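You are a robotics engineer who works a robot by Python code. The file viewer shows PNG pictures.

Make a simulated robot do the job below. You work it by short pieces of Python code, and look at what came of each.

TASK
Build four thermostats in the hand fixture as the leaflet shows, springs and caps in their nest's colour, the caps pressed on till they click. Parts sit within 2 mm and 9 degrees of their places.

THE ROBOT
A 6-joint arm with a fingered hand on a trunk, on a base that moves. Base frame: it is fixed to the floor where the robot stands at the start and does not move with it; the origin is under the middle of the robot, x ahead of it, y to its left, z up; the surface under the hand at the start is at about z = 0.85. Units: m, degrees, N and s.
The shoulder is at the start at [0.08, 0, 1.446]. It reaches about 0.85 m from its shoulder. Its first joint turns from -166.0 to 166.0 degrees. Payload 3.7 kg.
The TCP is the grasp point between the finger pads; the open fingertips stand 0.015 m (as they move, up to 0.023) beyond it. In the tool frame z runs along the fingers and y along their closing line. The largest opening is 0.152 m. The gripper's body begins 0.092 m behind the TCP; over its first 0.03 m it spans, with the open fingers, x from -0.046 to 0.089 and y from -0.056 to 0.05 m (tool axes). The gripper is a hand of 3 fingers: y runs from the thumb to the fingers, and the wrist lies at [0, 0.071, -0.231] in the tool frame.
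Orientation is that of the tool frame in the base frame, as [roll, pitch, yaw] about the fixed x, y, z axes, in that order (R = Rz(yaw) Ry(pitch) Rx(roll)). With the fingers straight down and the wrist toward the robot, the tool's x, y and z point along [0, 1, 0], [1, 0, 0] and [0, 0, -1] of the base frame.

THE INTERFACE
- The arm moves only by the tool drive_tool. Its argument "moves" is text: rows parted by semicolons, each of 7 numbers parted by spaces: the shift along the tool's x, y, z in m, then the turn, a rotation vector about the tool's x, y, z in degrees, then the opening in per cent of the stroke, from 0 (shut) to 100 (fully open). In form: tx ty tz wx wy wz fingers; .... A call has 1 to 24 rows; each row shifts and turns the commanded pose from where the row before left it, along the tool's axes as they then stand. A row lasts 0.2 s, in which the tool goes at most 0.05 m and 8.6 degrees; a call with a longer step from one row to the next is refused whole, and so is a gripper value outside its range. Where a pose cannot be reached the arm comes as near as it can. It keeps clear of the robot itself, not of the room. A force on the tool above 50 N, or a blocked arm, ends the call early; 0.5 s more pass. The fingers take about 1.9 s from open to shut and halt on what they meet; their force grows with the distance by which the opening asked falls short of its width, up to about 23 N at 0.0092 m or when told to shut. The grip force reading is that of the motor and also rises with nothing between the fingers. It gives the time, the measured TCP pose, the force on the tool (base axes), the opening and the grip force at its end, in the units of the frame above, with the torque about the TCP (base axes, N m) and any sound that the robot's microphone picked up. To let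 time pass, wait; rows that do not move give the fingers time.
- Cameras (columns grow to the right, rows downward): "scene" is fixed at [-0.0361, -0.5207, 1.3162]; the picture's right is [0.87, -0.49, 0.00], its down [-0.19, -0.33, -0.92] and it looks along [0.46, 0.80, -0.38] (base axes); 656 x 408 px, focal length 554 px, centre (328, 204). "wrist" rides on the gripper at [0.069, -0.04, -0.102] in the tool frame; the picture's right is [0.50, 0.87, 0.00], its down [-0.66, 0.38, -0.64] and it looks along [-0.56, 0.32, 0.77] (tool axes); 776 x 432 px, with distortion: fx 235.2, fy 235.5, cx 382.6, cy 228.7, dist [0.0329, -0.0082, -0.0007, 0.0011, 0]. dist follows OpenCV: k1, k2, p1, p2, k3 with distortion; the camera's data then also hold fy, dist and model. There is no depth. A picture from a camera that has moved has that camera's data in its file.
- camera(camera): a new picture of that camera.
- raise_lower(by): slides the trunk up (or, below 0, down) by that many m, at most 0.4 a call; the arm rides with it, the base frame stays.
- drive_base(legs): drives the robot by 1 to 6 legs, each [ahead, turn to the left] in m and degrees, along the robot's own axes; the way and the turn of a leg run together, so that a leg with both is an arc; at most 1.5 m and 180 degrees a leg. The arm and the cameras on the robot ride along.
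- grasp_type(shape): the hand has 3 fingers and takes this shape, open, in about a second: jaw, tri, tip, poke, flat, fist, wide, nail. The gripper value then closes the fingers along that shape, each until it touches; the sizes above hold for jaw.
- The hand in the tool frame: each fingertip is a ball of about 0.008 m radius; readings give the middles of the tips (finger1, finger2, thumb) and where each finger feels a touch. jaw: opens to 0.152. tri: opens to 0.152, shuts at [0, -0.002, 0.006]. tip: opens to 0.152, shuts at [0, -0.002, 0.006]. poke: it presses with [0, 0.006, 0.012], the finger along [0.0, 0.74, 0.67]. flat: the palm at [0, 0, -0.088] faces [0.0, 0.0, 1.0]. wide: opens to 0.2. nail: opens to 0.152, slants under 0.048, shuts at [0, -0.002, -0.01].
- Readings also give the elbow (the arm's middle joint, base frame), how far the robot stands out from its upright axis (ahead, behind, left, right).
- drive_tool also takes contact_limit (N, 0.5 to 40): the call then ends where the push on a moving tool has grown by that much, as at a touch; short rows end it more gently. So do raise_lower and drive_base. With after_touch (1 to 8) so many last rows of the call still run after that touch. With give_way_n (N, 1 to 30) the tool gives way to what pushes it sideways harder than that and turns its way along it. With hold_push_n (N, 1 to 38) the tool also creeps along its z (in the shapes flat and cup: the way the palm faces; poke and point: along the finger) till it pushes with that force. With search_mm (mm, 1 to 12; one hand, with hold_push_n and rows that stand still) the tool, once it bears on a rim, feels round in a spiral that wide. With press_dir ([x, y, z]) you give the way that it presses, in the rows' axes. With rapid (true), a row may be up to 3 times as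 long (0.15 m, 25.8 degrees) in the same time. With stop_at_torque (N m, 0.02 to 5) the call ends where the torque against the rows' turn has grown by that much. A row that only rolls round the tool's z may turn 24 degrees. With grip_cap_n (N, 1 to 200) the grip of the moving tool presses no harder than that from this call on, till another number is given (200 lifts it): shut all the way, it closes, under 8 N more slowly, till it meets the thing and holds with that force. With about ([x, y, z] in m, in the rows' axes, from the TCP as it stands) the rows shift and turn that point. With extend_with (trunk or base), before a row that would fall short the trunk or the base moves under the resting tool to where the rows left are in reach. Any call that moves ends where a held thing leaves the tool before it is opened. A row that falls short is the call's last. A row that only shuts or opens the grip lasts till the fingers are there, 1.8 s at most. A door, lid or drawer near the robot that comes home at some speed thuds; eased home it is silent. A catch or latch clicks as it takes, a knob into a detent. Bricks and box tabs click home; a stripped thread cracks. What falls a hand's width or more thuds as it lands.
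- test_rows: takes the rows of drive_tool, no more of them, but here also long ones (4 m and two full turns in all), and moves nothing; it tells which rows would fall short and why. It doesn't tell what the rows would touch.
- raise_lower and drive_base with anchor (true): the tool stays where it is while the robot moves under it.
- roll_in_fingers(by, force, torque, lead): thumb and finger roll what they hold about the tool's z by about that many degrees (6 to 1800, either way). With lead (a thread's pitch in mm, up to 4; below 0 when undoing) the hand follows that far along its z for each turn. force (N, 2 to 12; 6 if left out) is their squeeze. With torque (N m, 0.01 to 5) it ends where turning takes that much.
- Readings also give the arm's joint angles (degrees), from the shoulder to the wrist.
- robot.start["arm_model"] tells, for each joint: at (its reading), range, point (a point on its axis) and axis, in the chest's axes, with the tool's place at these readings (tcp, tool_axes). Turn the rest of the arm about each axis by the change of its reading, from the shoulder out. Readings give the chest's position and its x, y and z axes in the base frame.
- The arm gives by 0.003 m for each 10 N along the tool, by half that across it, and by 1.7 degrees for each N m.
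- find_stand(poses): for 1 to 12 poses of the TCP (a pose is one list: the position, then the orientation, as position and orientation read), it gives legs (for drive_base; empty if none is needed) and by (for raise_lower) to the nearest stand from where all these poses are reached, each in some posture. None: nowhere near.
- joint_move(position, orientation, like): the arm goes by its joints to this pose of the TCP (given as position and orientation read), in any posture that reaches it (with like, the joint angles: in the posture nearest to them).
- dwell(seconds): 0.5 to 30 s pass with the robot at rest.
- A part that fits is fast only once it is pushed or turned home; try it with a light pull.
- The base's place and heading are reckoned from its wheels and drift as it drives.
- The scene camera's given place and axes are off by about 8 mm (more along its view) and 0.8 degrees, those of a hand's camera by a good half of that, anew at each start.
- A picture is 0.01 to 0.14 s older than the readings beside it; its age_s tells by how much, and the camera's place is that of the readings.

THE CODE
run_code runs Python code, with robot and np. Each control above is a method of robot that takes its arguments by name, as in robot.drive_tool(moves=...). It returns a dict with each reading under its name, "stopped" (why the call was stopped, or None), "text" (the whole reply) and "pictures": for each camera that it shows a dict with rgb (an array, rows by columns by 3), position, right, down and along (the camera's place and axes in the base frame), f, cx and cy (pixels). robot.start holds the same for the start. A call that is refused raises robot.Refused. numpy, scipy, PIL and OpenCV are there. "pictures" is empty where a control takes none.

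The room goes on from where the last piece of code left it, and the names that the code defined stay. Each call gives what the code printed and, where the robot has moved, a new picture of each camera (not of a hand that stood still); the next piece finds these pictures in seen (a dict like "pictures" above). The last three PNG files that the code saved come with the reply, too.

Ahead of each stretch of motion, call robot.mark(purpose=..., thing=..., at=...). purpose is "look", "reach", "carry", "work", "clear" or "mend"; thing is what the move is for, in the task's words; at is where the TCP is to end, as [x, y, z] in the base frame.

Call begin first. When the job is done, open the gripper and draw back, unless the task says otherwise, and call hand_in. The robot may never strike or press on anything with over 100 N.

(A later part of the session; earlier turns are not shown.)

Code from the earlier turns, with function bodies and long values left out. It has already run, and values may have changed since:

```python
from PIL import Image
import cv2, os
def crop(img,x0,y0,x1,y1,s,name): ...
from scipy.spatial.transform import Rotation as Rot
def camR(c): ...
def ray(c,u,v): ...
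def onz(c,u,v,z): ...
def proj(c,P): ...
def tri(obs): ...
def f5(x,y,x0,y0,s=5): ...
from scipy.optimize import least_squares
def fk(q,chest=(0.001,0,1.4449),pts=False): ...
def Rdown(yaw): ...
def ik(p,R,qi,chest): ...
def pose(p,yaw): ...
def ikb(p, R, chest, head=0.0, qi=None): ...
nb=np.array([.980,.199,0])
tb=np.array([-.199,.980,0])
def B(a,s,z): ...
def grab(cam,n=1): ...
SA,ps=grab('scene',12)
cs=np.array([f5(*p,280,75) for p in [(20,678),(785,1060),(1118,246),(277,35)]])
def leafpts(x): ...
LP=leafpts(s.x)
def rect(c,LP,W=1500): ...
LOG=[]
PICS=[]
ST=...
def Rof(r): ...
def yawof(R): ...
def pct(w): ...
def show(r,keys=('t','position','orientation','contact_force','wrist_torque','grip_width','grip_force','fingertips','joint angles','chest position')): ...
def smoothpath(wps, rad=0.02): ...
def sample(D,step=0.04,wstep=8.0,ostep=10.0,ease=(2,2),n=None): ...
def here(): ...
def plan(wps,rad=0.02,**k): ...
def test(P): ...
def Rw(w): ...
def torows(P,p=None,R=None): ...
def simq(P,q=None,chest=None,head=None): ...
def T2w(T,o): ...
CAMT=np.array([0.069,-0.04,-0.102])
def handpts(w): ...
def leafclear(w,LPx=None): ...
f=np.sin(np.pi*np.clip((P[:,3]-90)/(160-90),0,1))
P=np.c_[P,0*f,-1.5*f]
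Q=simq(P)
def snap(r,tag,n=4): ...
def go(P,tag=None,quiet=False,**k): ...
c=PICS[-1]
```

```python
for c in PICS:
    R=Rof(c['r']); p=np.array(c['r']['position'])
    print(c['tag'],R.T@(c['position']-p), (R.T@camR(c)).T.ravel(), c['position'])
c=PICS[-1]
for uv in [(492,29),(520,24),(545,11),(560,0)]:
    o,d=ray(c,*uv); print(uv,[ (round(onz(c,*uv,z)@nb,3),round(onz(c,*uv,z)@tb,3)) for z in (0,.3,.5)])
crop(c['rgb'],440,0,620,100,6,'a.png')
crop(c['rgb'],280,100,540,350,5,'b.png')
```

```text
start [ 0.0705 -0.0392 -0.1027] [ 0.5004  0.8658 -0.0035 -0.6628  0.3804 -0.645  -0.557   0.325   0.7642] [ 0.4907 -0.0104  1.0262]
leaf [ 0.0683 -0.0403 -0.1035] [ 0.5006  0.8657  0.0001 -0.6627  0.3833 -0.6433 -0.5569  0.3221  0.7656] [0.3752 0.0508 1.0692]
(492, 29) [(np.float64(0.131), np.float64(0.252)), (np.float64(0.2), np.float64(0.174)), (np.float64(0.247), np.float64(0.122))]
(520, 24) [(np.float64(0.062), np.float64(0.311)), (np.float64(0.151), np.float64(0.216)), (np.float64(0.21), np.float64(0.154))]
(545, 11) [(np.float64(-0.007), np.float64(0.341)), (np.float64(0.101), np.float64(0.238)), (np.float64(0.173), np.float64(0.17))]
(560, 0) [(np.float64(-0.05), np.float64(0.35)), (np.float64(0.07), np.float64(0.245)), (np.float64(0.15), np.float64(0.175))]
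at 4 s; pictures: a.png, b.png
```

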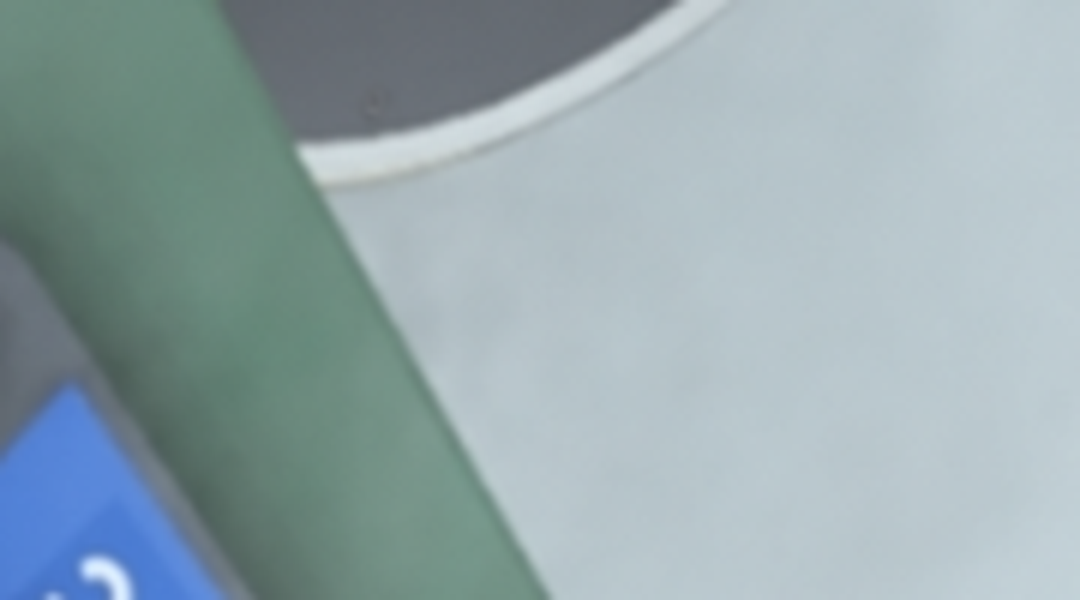

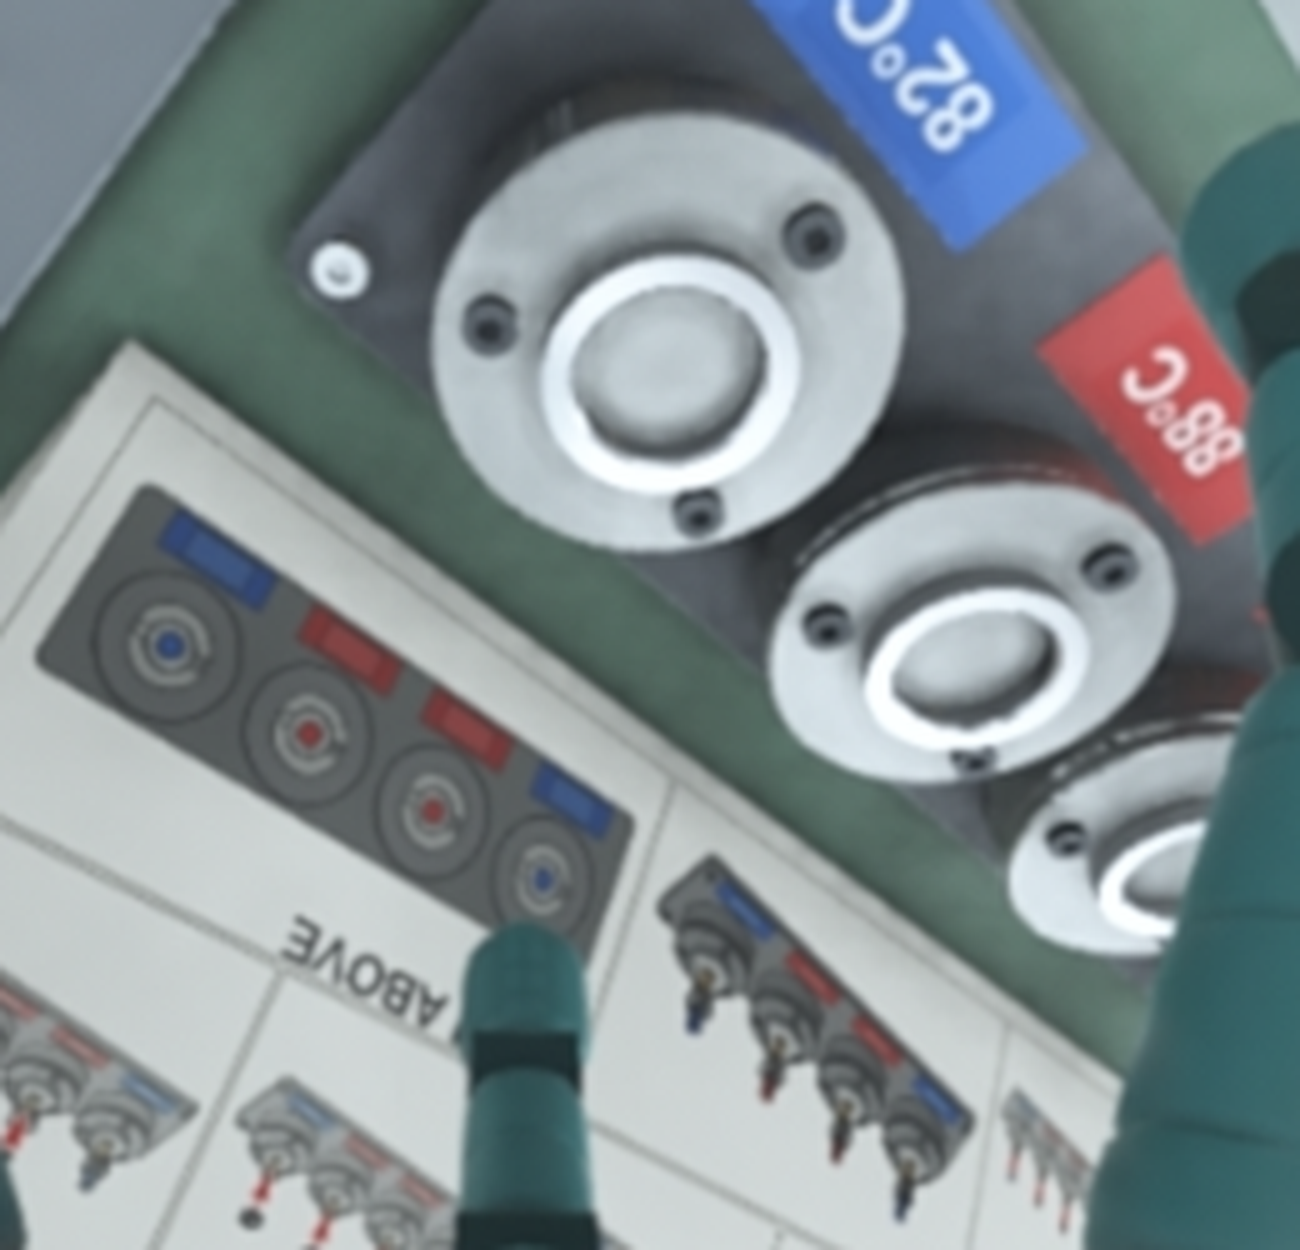

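```python
Rct=np.array([[.5,np.sqrt(3)/2,0],[-np.cos(np.radians(40))*np.sqrt(3)/2,np.cos(np.radians(40))*.5,-np.sin(np.radians(40))],[-np.sin(np.radians(40))*np.sqrt(3)/2,np.sin(np.radians(40))*.5,np.cos(np.radians(40))]]).T
pct_=np.array([.0693,-.04,-.1025])
def adj(c,x):
    R=camR(c); d=dict(c); d['position']=np.array(c['position'])+R@x[:3]; R2=R@Rot.from_rotvec(x[3:]).as_matrix()
    d['right'],d['down'],d['along']=R2.T; return d
Wa,Wb=PICS[0],PICS[1]
fS=lambda x,y:f5(x,y,380,260); fF=lambda x,y:f5(x,y,160,160); fW=lambda x,y:f5(x,y,280,100); fB=lambda x,y:f5(x,y,180,0,3)
OB={'bcapfar':dict(S=fS(766,172),A=fB(941,478),B=(128,132)),
'rcapfar':dict(S=fS(681,230),A=fB(769,416),B=(139,86)),
'rcapnear':dict(S=fS(389,277),B=(237,31)),
'bcapnear':dict(S=fS(705,452),A=fB(351,525)),
'bspr1':dict(A=fB(617,247),B=(185,54)),
'bspr2':dict(S=fS(692,343),A=fB(547,468)),
'rspr2':dict(S=fS(860,424),A=fB(499,622)),
'rspr1':dict(S=fS(398,198),B=(252.5,108)),
'disc1':dict(S=fS(226,286),B=(302,12)),
'disc2':dict(S=fS(366,362),A=fB(182,66)),
'disc3':dict(S=fS(521,447),A=fB(190,357)),
'tscr':dict(S=fS(43,317),B=(382,5)),
'tscr2':dict(S=fS(1206,318),A=(453,262)),
'tscr3':dict(S=fS(550,42),A=(673,2)),
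'fscr1':dict(S=fF(1021,741),B=(431.5,59)),
'fscr2':dict(S=fF(1243,629),B=fW(340,270)),
'n4':dict(S=fF(1062,525),B=fW(671,373)),
'n3':dict(S=fF(866,428),B=fW(977,668)),
'leafbr':dict(S=f5(785,1060,280,75),B=fW(131,340)),
'corner':dict(S=(131,187),B=(682,354.5))}
names=list(OB); X0=np.array([tri([({'S':SA,'A':Wa,'B':Wb}[k],*uv) for k,uv in OB[n].items()])[0] for n in names])
def res(x):
    C={'S':adj(SA,x[:6]),'A':adj(Wa,x[6:12]),'B':adj(Wb,x[6:12])}; X=x[12:].reshape(-1,3); r=[x[:3]/.008,x[3:6]/.012,x[6:9]/.004,x[9:12]/.007]
    for n,Pn in zip(names,X):
        for k,uv in OB[n].items(): r.append((proj(C[k],Pn)[0]-uv)/.7)
    r.append([(X[names.index('corner'),2]-X[names.index('leafbr'),2])/.002,(X[names.index('tscr'),2]-X[names.index('tscr2'),2])/.0005,(X[names.index('tscr'),2]-X[names.index('tscr3'),2])/.0005,(X[names.index('n4'),2]-X[names.index('n3'),2])/.0005])
    return np.concatenate(r)
s=least_squares(res,np.r_[np.zeros(12),X0.ravel()],loss='soft_l1'); print(s.x[:6],s.x[6:12],np.sqrt(np.mean(s.fun**2)))
XS=s.x[:6]; XW=s.x[6:12]; X=s.x[12:].reshape(-1,3); PT0=dict(zip(names,X))
for n,Pn in zip(names,X): print(n,Pn,round(Pn@nb,3),round(Pn@tb,3))
SC=adj(SA,XS); zt=PT0['tscr'][2]
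for n,(x,y),z in [('nest1',(548,266),PT0['n4'][2]),('nest2',(697,343),PT0['n4'][2]),('frameA',(398,203),zt+.007),('frameB',(368,133),zt+.007),('frameC',(510,98),zt+.007),('frameD',(617,148),zt+.007),('cu1',(192,160),zt),('cu2',(236,178),zt),('cu3',(217,232),zt),('cu4',(467,172),zt)]:
    Pn=onz(SC,*fF(x,y),z); PT0[n]=Pn; print(n,Pn,round(Pn@nb,3),round(Pn@tb,3))
Pn=onz(SC,*fS(694,541),PT0['disc3'][2]); PT0['disc4']=Pn; print(Pn,Pn@nb,Pn@tb)
```

```text
[-0.0115  0.0037  0.0012  0.0069  0.0021  0.0107] [-0.0006 -0.0032 -0.0056  0.0009 -0.0007 -0.0117] 0.3722881459735656
bcapfar [ 0.596  -0.0282  0.8577] 0.578 -0.146
rcapfar [ 0.5492 -0.0377  0.8574] 0.531 -0.146
rcapnear [ 0.4566 -0.0126  0.8581] 0.445 -0.103
bcapnear [ 0.4721 -0.1165  0.8576] 0.44 -0.208
bspr1 [ 0.5006 -0.0275  0.8557] 0.485 -0.127
bspr2 [ 0.51   -0.0773  0.8547] 0.484 -0.177
rspr2 [ 0.5195 -0.1268  0.8549] 0.484 -0.228
rspr1 [0.4916 0.0219 0.8551] 0.486 -0.076
disc1 [0.4125 0.0069 0.859 ] 0.406 -0.075
disc2 [ 0.4203 -0.0431  0.8602] 0.403 -0.126
disc3 [ 0.4296 -0.093   0.8603] 0.403 -0.177
tscr [0.3675 0.0342 0.848 ] 0.367 -0.04
tscr2 [ 0.6559 -0.1379  0.848 ] 0.615 -0.266
tscr3 [0.6167 0.0811 0.8479] 0.62 -0.043
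fscr1 [0.3543 0.0792 0.8534] 0.363 0.007
fscr2 [0.4527 0.0973 0.8534] 0.463 0.005
n4 [0.4064 0.136  0.8861] 0.425 0.052
n3 [0.389  0.2297 0.886 ] 0.427 0.148
leafbr [0.503  0.0863 0.8414] 0.51 -0.015
corner [0.1712 0.8433 0.8411] 0.336 0.792
nest1 [0.354  0.418  0.8861] 0.43 0.339
nest2 [0.3709 0.3224 0.8861] 0.428 0.242
frameA [0.3556 0.5875 0.855 ] 0.465 0.505
frameB [0.3771 0.6807 0.855 ] 0.505 0.592
frameC [0.4557 0.6915 0.855 ] 0.584 0.587
frameD [0.4703 0.5999 0.855 ] 0.58 0.494
cu1 [0.2984 0.7076 0.848 ] 0.433 0.634
cu2 [0.3086 0.6737 0.848 ] 0.436 0.599
cu3 [0.2797 0.6134 0.848 ] 0.396 0.545
cu4 [0.4041 0.6246 0.848 ] 0.52 0.532
[ 0.4389 -0.1428  0.8603] 0.40171311091016787 -0.227242308340432
at 4 s; pictures: none, as the robot has not moved
```

```python
ang=np.radians(10.5); nb=np.array([np.cos(ang),np.sin(ang),0]); tb=np.array([-np.sin(ang),np.cos(ang),0])
tg={'fC':(PT0['frameC'],.87),'fD':(PT0['frameD'],.87),'cu1':(PT0['cu1'],.87),'cu3':(PT0['cu3'],.93),'n1':(PT0['nest1'],.895),'n2':(PT0['nest2'],.895),'n2hi':(PT0['nest2'],.975),'n4':(PT0['n4'],.895),'disc1':(PT0['disc1'],.93),'cap':(PT0['bcapfar'],.86),'rspr':(PT0['rspr2'],.86)}
def relrange(Pn,ch,h):
    sh=ch+.08*np.array([np.cos(np.radians(h)),np.sin(np.radians(h)),0]); az=np.degrees(np.arctan2(*(Pn-sh)[[1,0]])); ok=[]
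    for rel in range(180,266,5):
        q,e=ikb(Pn,Rdown(az+rel),ch,h)
        if e<.5 and q[3]>28: ok.append(rel)
    return az,ok
for sa,cz in [(.115,1.36),(.13,1.38),(.14,1.40)]:
    sh=B(sa,.215,cz); h=np.degrees(np.arctan2(sh[1],sh[0])); ch=sh-.08*np.array([np.cos(np.radians(h)),np.sin(np.radians(h)),0])
    print(sa,cz,'heading',round(h,1),'drive',np.linalg.norm(ch[:2]).round(3))
    for n,(Pn,z) in tg.items():
        Pn=np.r_[Pn[:2],z]; az,ok=relrange(Pn,ch,h); print('  ',n,round(az),ok[:1],ok[-1:],end=';')
    print()
# robot's own test, poses moved into the present chest frame
sh=B(.13,.215,1.38); h=np.degrees(np.arctan2(sh[1],sh[0])); ch=sh-.08*np.array([np.cos(np.radians(h)),np.sin(np.radians(h)),0])
Rh=Rot.from_euler('z',-h,degrees=True).as_matrix(); PP=[]
for n in ['n2hi','n2','n4','disc1','cap','rspr','disc1','n2hi','n1','cu3','fC']:
    Pn=np.r_[tg[n][0][:2],tg[n][1]]; az=np.degrees(np.arctan2(*(Pn-sh)[[1,0]]))
    PP.append(np.r_[Rh@(Pn-ch)+[0,0,1.445],az-h+245,40])
test(np.array(PP))
```

```text
0.115 1.36 heading 72.4 drive 0.164
   fC 50 [235] [260];   fD 43 [185] [260];   cu1 65 [180] [260];   cu3 62 [185] [260];   n1 34 [190] [260];   n2 17 [190] [260];   n2hi 17 [220] [260];   n4 -16 [190] [260];   disc1 -34 [190] [260];   cap -27 [225] [260];   rspr -39 [215] [260];
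0.13 1.38 heading 69.3 drive 0.171
   fC 51 [230] [260];   fD 44 [180] [260];   cu1 66 [180] [260];   cu3 63 [180] [260];   n1 35 [185] [260];   n2 17 [190] [260];   n2hi 17 [210] [260];   n4 -17 [185] [260];   disc1 -35 [185] [260];   cap -27 [225] [260];   rspr -40 [215] [260];
0.14 1.4 heading 67.4 drive 0.177
   fC 52 [235] [265];   fD 44 [185] [260];   cu1 67 [180] [260];   cu3 64 [180] [260];   n1 35 [180] [260];   n2 17 [185] [260];   n2hi 17 [205] [260];   n4 -18 [180] [260];   disc1 -36 [180] [260];   cap -28 [225] [265];   rspr -41 [220] [265];
11 every row is in reach
fingertips at the last pose, as now bent (base frame): [[0.557, -0.206, 0.928], [0.657, -0.1, 0.929], [0.699, -0.239, 0.929]]
at 4 s; pictures: scene, wrist
```

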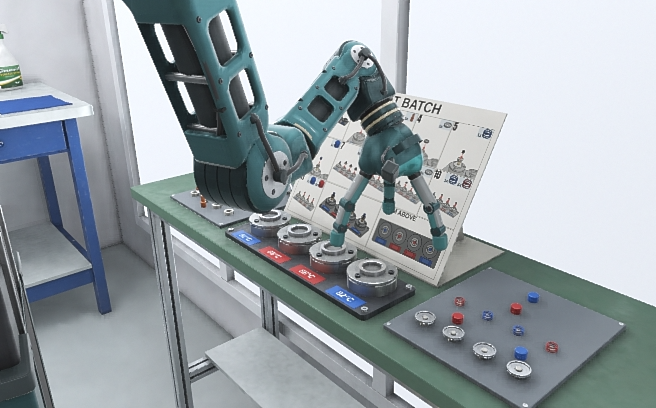

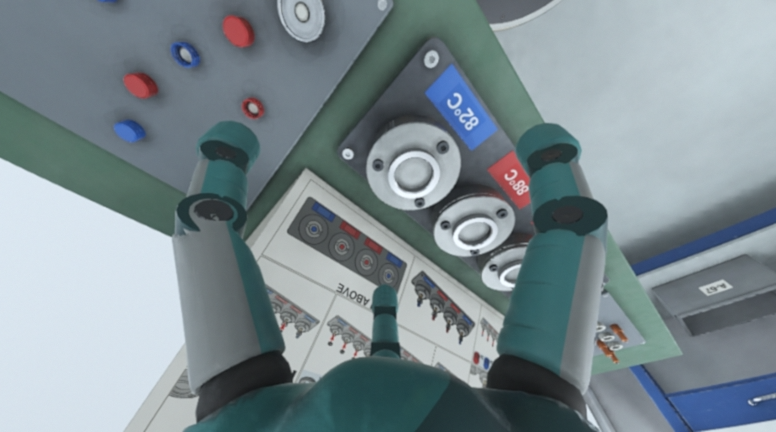

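```python
robot.mark(purpose='reach',thing='frame (stand that reaches trays and fixture)',at=[float(x) for x in ST['p']])
r=robot.drive_base(legs=[[0,67.0],[0.177,0]],anchor=True)
print(r['text']); ST['r']=r; ST['p']=np.array(r['position']); ST['R']=Rof(r)
c=snap(r,'n4a')
```

```text
t: 17.4
position: [0.4218, 0.1156, 0.9652]
orientation: [-179.8, 0.2, -155.9]
contact_force: [-0.2, 0.3, 1.0]
wrist_torque: [0.02, 0.05, 0.01]
grip_width: 0.1519
grip_force: 0.1
shape: jaw
fingertips: [[0.0729, 0.042, 0.0058], [-0.0729, 0.0424, 0.0062], [-0.0004, -0.084, 0.0061]]
joint angles: [76.5, 1.4, 0.0, 116.0, -31.9, -91.3, -133.1]
elbow: [0.1477, 0.2283, 1.1079]
trunk travel left (down, up): [-0.807, 0.033]
robot x, y, heading: [0.0723, 0.1653, 65.5]
stands out: [0.268, 0.268, 0.304, 0.414]
chest position: [0.0726, 0.1618, 1.4463]
chest axes: [[0.4127, 0.9109, 0.0001], [-0.9109, 0.4127, 0.0], [-0.0001, -0.0001, 1.0]]
at 17 s; pictures: scene, wrist
```

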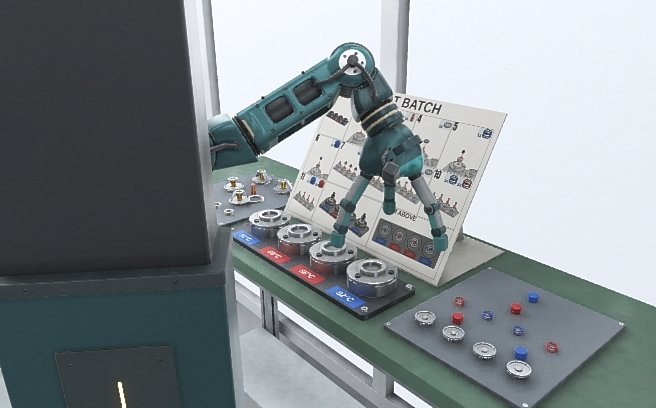

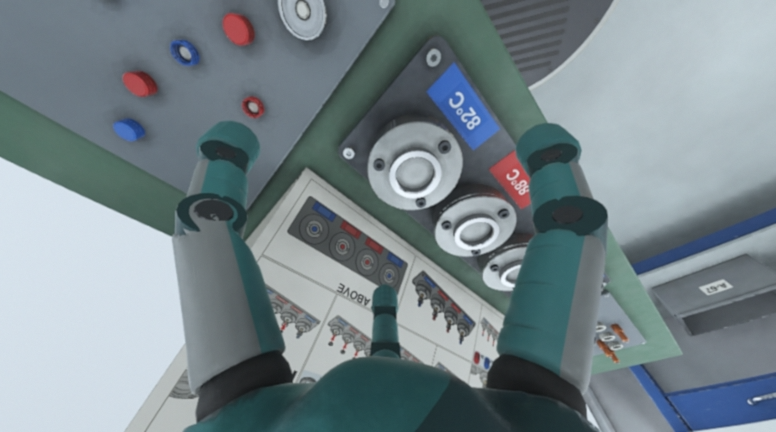

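```python
s_=least_squares(lambda x:(proj(SC,leafpts(x))-cs).ravel(),[.51,.39,-.03,.3,.4,.2]); LP=leafpts(s_.x); print(LP,LP@nb,LP@tb)
def chk(P):
    Q=simq(P); print('rows',len(P),'ik err',Q[:,-1].max().round(2),'q min',Q[:,5:11].min(0).round(),'max',Q[:,5:11].max(0).round(),'leaf',round(min(leafclear(w) for w in P),3)); return Q[:,-1].max()<1
P=plan([np.r_[B(.43,.30,.962),255,100]])
assert chk(P)
robot.mark(purpose='reach',thing='frame',at=[float(x) for x in P[-1,:3]])
r=go(P,'n1a')
def up(c,name,box=None,s=2):
    im=c['rgb'] if box is None else c['rgb'][box[1]:box[3],box[0]:box[2]]
    Image.fromarray(im).resize((im.shape[1]*s,im.shape[0]*s),Image.LANCZOS).save(name)
up(PICS[-1],'a.png',(240,100,540,370),5)
```

```text
[[0.4311 0.51   0.845 ]
 [0.4954 0.0805 0.845 ]
 [0.6341 0.1013 1.0989]
 [0.5698 0.5307 1.0989]] [0.5169 0.5018 0.6419 0.657 ] [ 0.4229 -0.0111 -0.016   0.418 ]
rows 9 ik err 0.0 q min [  27.   -8.  117.  -32.  -92. -135.] max [  74.    0.  125.  -31.  -91. -134.] leaf 0.046
t: 19.6
position: [0.3691, 0.3731, 0.9624]
orientation: [-179.8, 0.0, -105.0]
contact_force: [-0.4, -0.3, -0.6]
wrist_torque: [0.02, 0.0, 0.01]
grip_width: 0.1519
grip_force: 0.1
shape: jaw
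fingertips: [[0.0729, 0.042, 0.0058], [-0.0729, 0.0424, 0.0062], [-0.0004, -0.084, 0.0061]]
joint angles: [26.8, -5.6, 0.0, 123.1, -31.4, -90.8, -134.3]
elbow: [0.108, 0.2359, 1.1004]
joints allow a turn about the tool's z of: [40.0, -30.0]
trunk travel left (down, up): [-0.807, 0.033]
robot x, y, heading: [0.0723, 0.1652, 65.5]
stands out: [0.392, 0.268, 0.304, 0.304]
chest position: [0.0725, 0.1618, 1.4463]
chest axes: [[0.4126, 0.9109, 0.0], [-0.9109, 0.4126, -0.0001], [-0.0001, 0.0, 1.0]]
meas-cmd mm [ 0.971  -0.2377  0.4   ] deg [-0.05 -0.19 -0.  ] stopped None
at 20 s; pictures: scene, wrist, a.png
```

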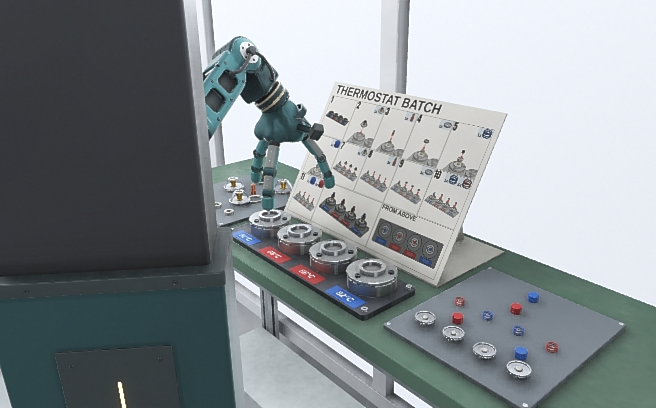

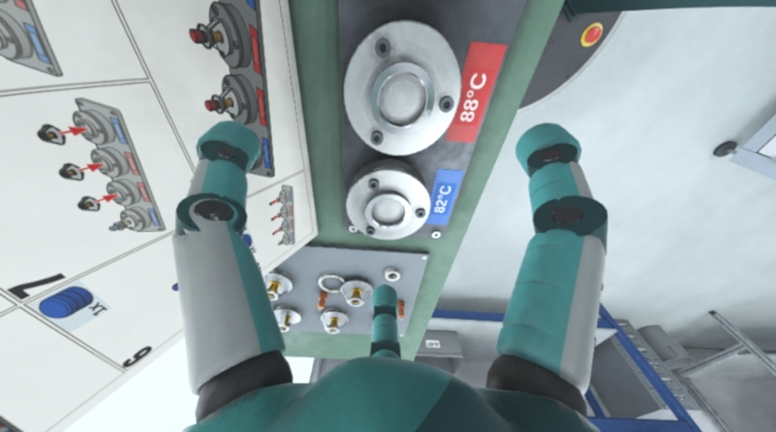

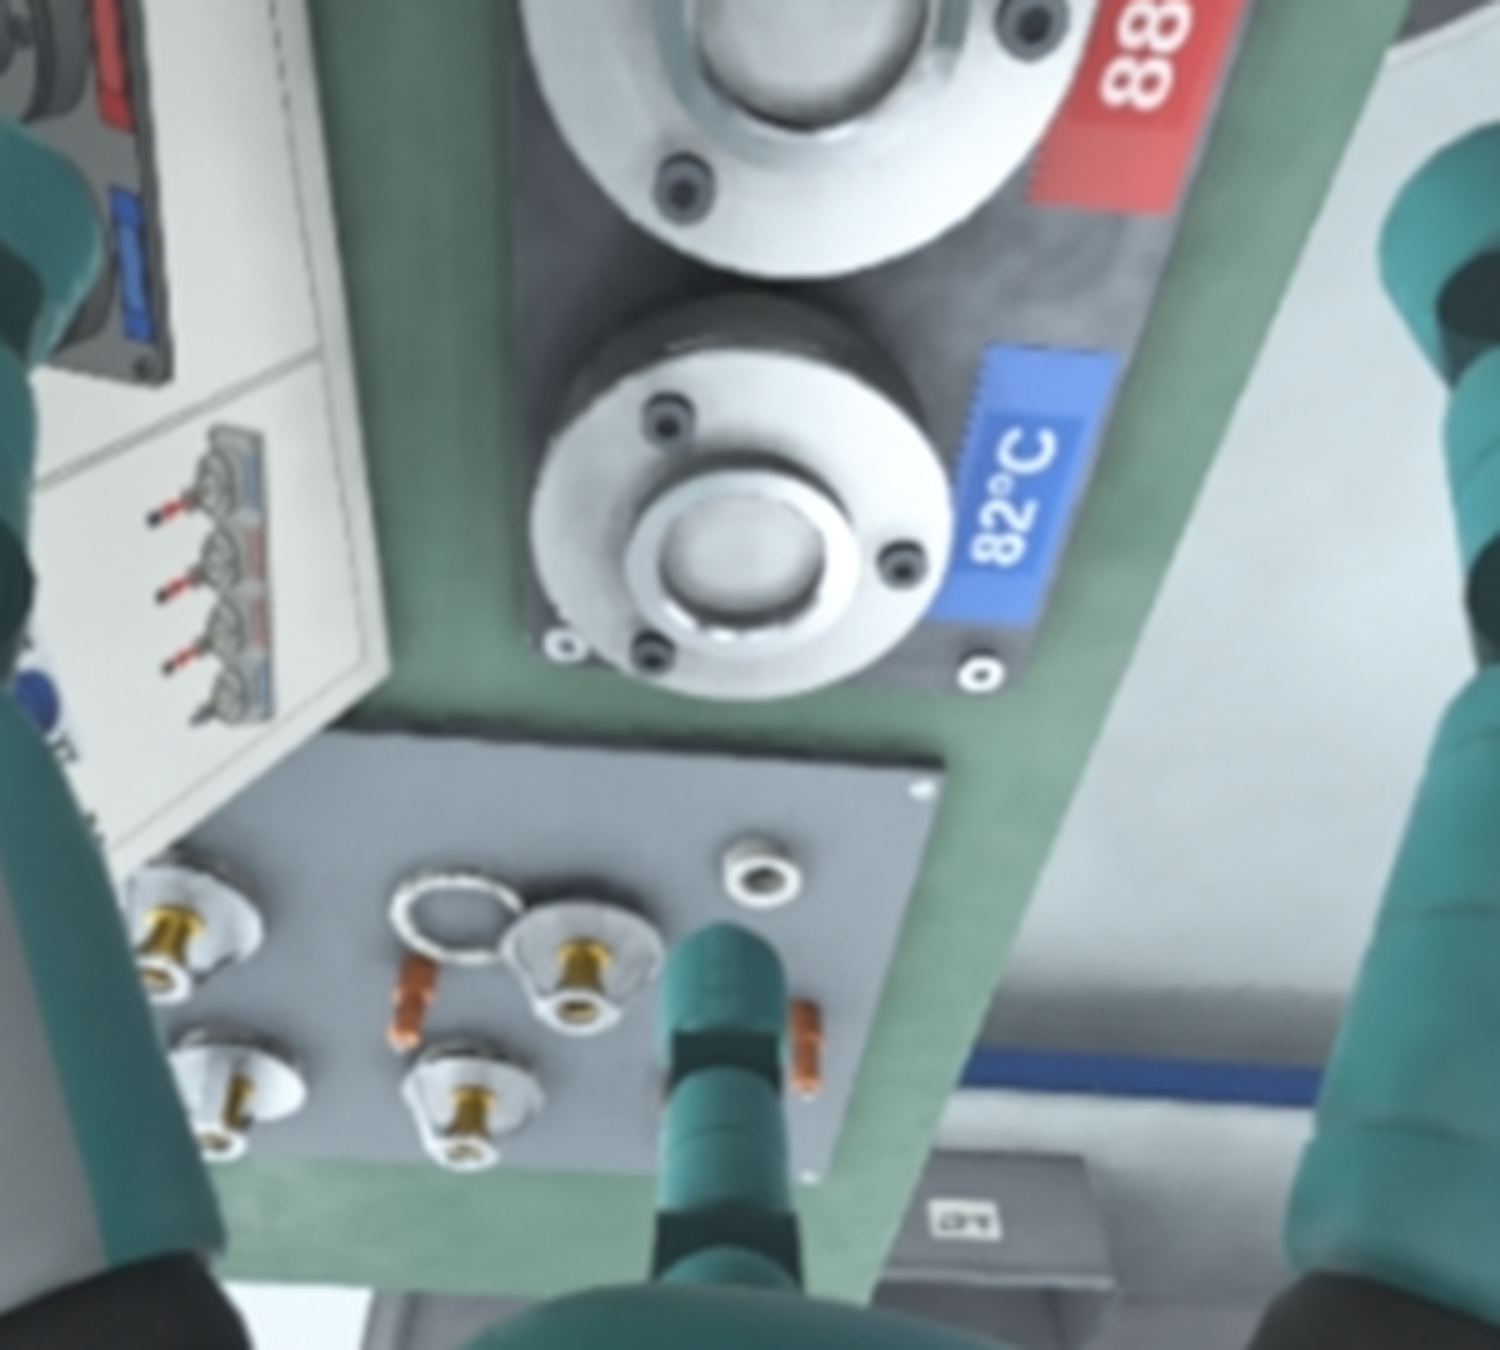

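```python
def toolfromcam(c):
    R=camR(c); U,_,Vt=np.linalg.svd(R); R=U@Vt; Rt=R@Rct.T; return np.array(c['position'])-Rt@pct_,Rt
for c in PICS:
    p,R=toolfromcam(c); r=c['r']; pc,Rc=c['cmd']; h=np.degrees(np.arctan2(r['chest axes'][0][1],r['chest axes'][0][0]))
    T=fk(np.array(r['joint angles']),np.zeros(3)); Rh=Rot.from_euler('z',h,degrees=True).as_matrix(); pf=Rh@T[:3,3]+r['chest position']; Rf=Rh@T[:3,:3]
    dv=lambda A:np.degrees(Rot.from_matrix(A@Rc.T).as_rotvec()).round(2)
    print(c['tag'],'cam',((p-pc)*1e3).round(2),dv(R),'| read',((np.array(r['position'])-pc)*1e3).round(2),dv(Rof(r)),'| fk',((pf-pc)*1e3).round(2),dv(Rf))
def ortho(c,cen,z,half=.06,res=.0002,axes=None):
    ax,ay=(-tb,-nb) if axes is None else axes   # picture right, picture down: as the robot sees the bench
    n=int(2*half/res); g=(np.arange(n)-n/2+.5)*res; u,v=np.meshgrid(g,g)
    Pn=np.r_[cen[:2],z]+u.reshape(-1,1)*ax+v.reshape(-1,1)*ay
    m=proj(c,Pn).reshape(n,n,2).astype(np.float32)
    return cv2.remap(c['rgb'],m[...,0],m[...,1],cv2.INTER_CUBIC)
c=adj(PICS[-1],XW)
Image.fromarray(ortho(c,B(.5,.55,0),.855,.13,.00025)).save('a.png')
up(PICS[-1],'b.png',(0,0,270,330),4)
```

```text
start cam [1.31 1.15 0.46] [-0.04 -0.26  0.02] | read [0. 0. 0.] [0. 0. 0.] | fk [ 1.81  0.47 -2.01] [ 0.03 -0.05 -0.03]
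leaf cam [ 2.   -0.83  1.5 ] [-0.19 -0.01 -0.06] | read [ 0.97 -1.06  0.4 ] [-0.22  0.01 -0.1 ] | fk [ 2.4  -0.58 -0.19] [-0.18  0.01 -0.03]
n4a cam [ 1.16 -0.67  0.39] [ 0.05 -0.04  0.01] | read [0. 0. 0.] [0. 0. 0.] | fk [ 0.01 -1.03 -0.3 ] [-0.    0.03 -0.13]
n1a cam [ 1.11 -0.86  1.53] [-0.08 -0.17 -0.1 ] | read [ 0.97 -0.24  0.4 ] [-0.05 -0.19 -0.  ] | fk [ 1.16 -0.48  0.64] [-0.05 -0.23  0.06]
at 20 s; pictures: a.png, b.png
```

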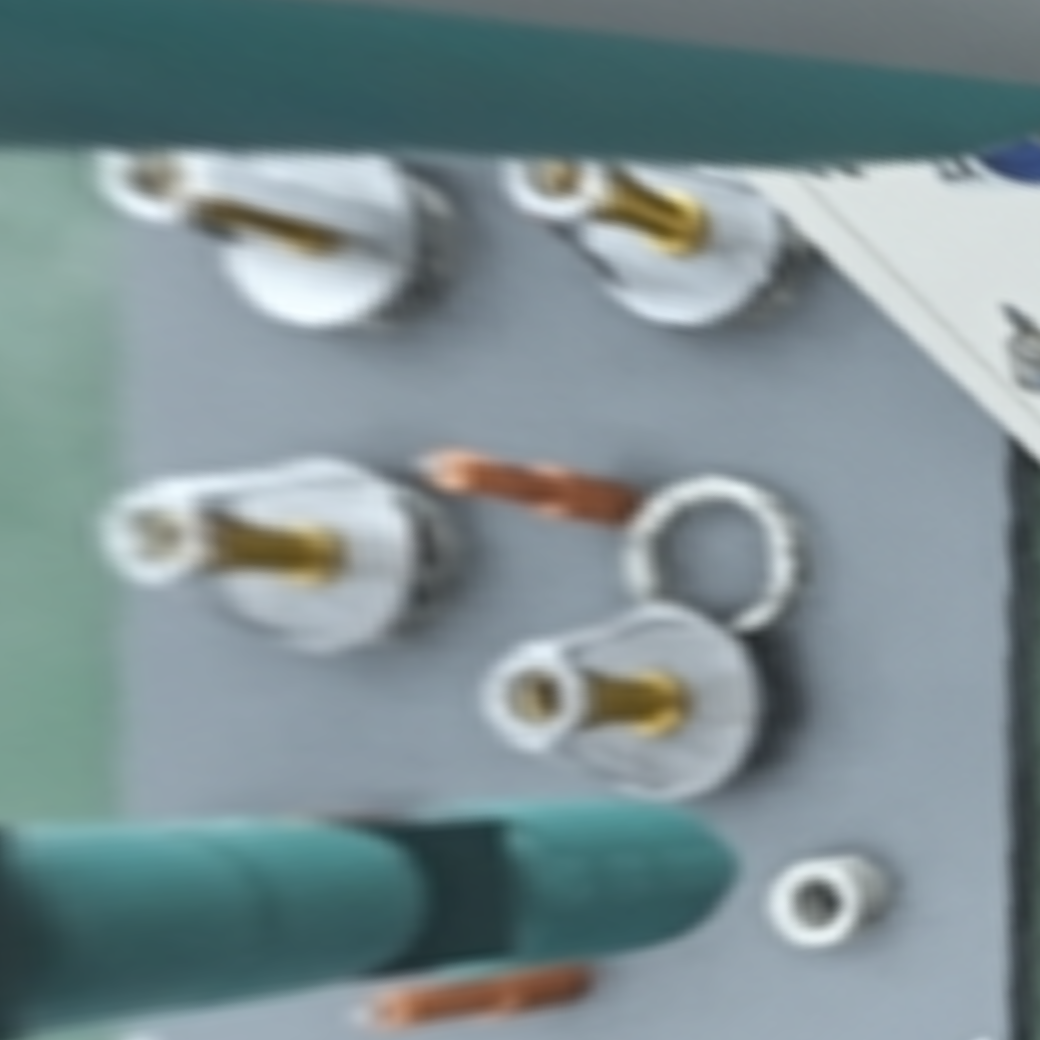

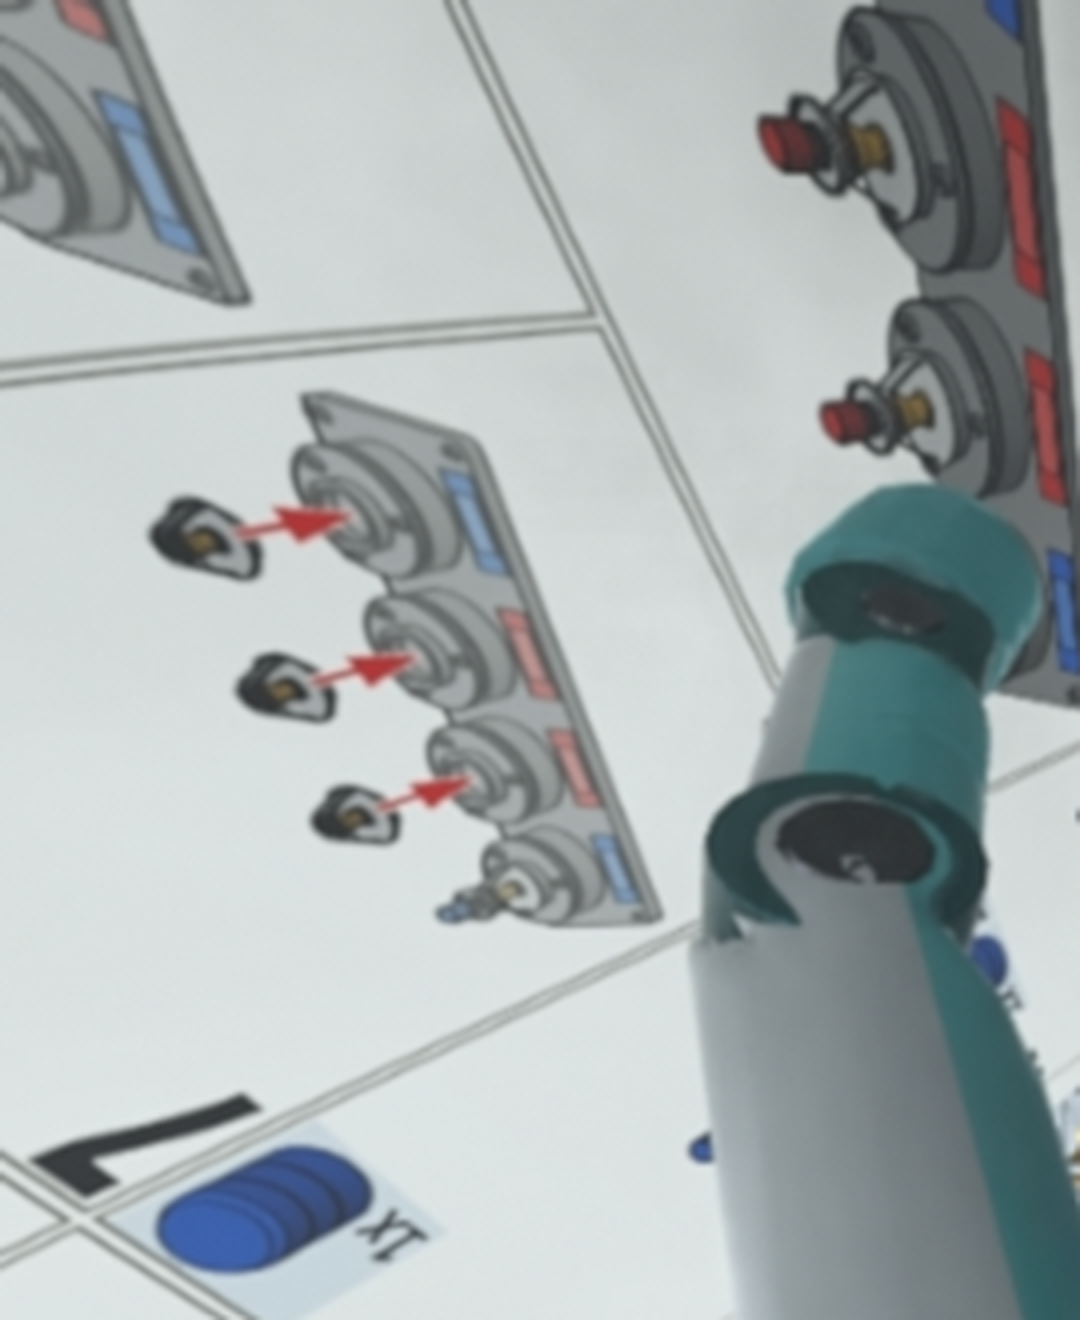

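```python
c=adj(PICS[-1],XW)
im=rect(c,LP,2600); Image.fromarray(im[700:,300:1700]).save('a.png')
P=plan([np.r_[B(.445,.43,.96),285,100],np.r_[B(.475,.53,.955),308,100]],rad=.05)
assert chk(P)
robot.mark(purpose='reach',thing='frame',at=[float(x) for x in P[-1,:3]])
r=go(P,'lt1')
c=adj(PICS[-1],XW)
Image.fromarray(ortho(c,B(.5,.55,0),.857,.13,.00022)).save('b.png')
```

```text
rows 9 ik err 0.0 q min [   8.   -5.   93.  -31.  -91. -161.] max [  25.   17.  122.  -13.  -72. -135.] leaf 0.031
t: 21.9
position: [0.3716, 0.6079, 0.9554]
orientation: [-179.9, -0.1, -52.3]
contact_force: [-0.9, -0.5, 1.0]
wrist_torque: [0.02, -0.02, 0.0]
grip_width: 0.1519
grip_force: 0.0
shape: jaw
fingertips: [[0.0729, 0.042, 0.0058], [-0.0729, 0.0424, 0.0062], [-0.0004, -0.084, 0.0061]]
joint angles: [8.1, 16.9, 0.0, 92.9, -13.3, -71.9, -160.4]
elbow: [0.1796, 0.3457, 1.1278]
joints allow a turn about the tool's z of: [90.0, -10.0]
trunk travel left (down, up): [-0.807, 0.033]
robot x, y, heading: [0.0723, 0.1652, 65.5]
stands out: [0.617, 0.268, 0.304, 0.304]
chest position: [0.0725, 0.1618, 1.4463]
chest axes: [[0.4126, 0.9109, 0.0], [-0.9109, 0.4126, 0.0], [0.0, 0.0, 1.0]]
meas-cmd mm [1.1387 0.213  0.4   ] deg [-0.02 -0.14 -0.3 ] stopped None
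at 22 s; pictures: scene, wrist, a.png, b.png
```

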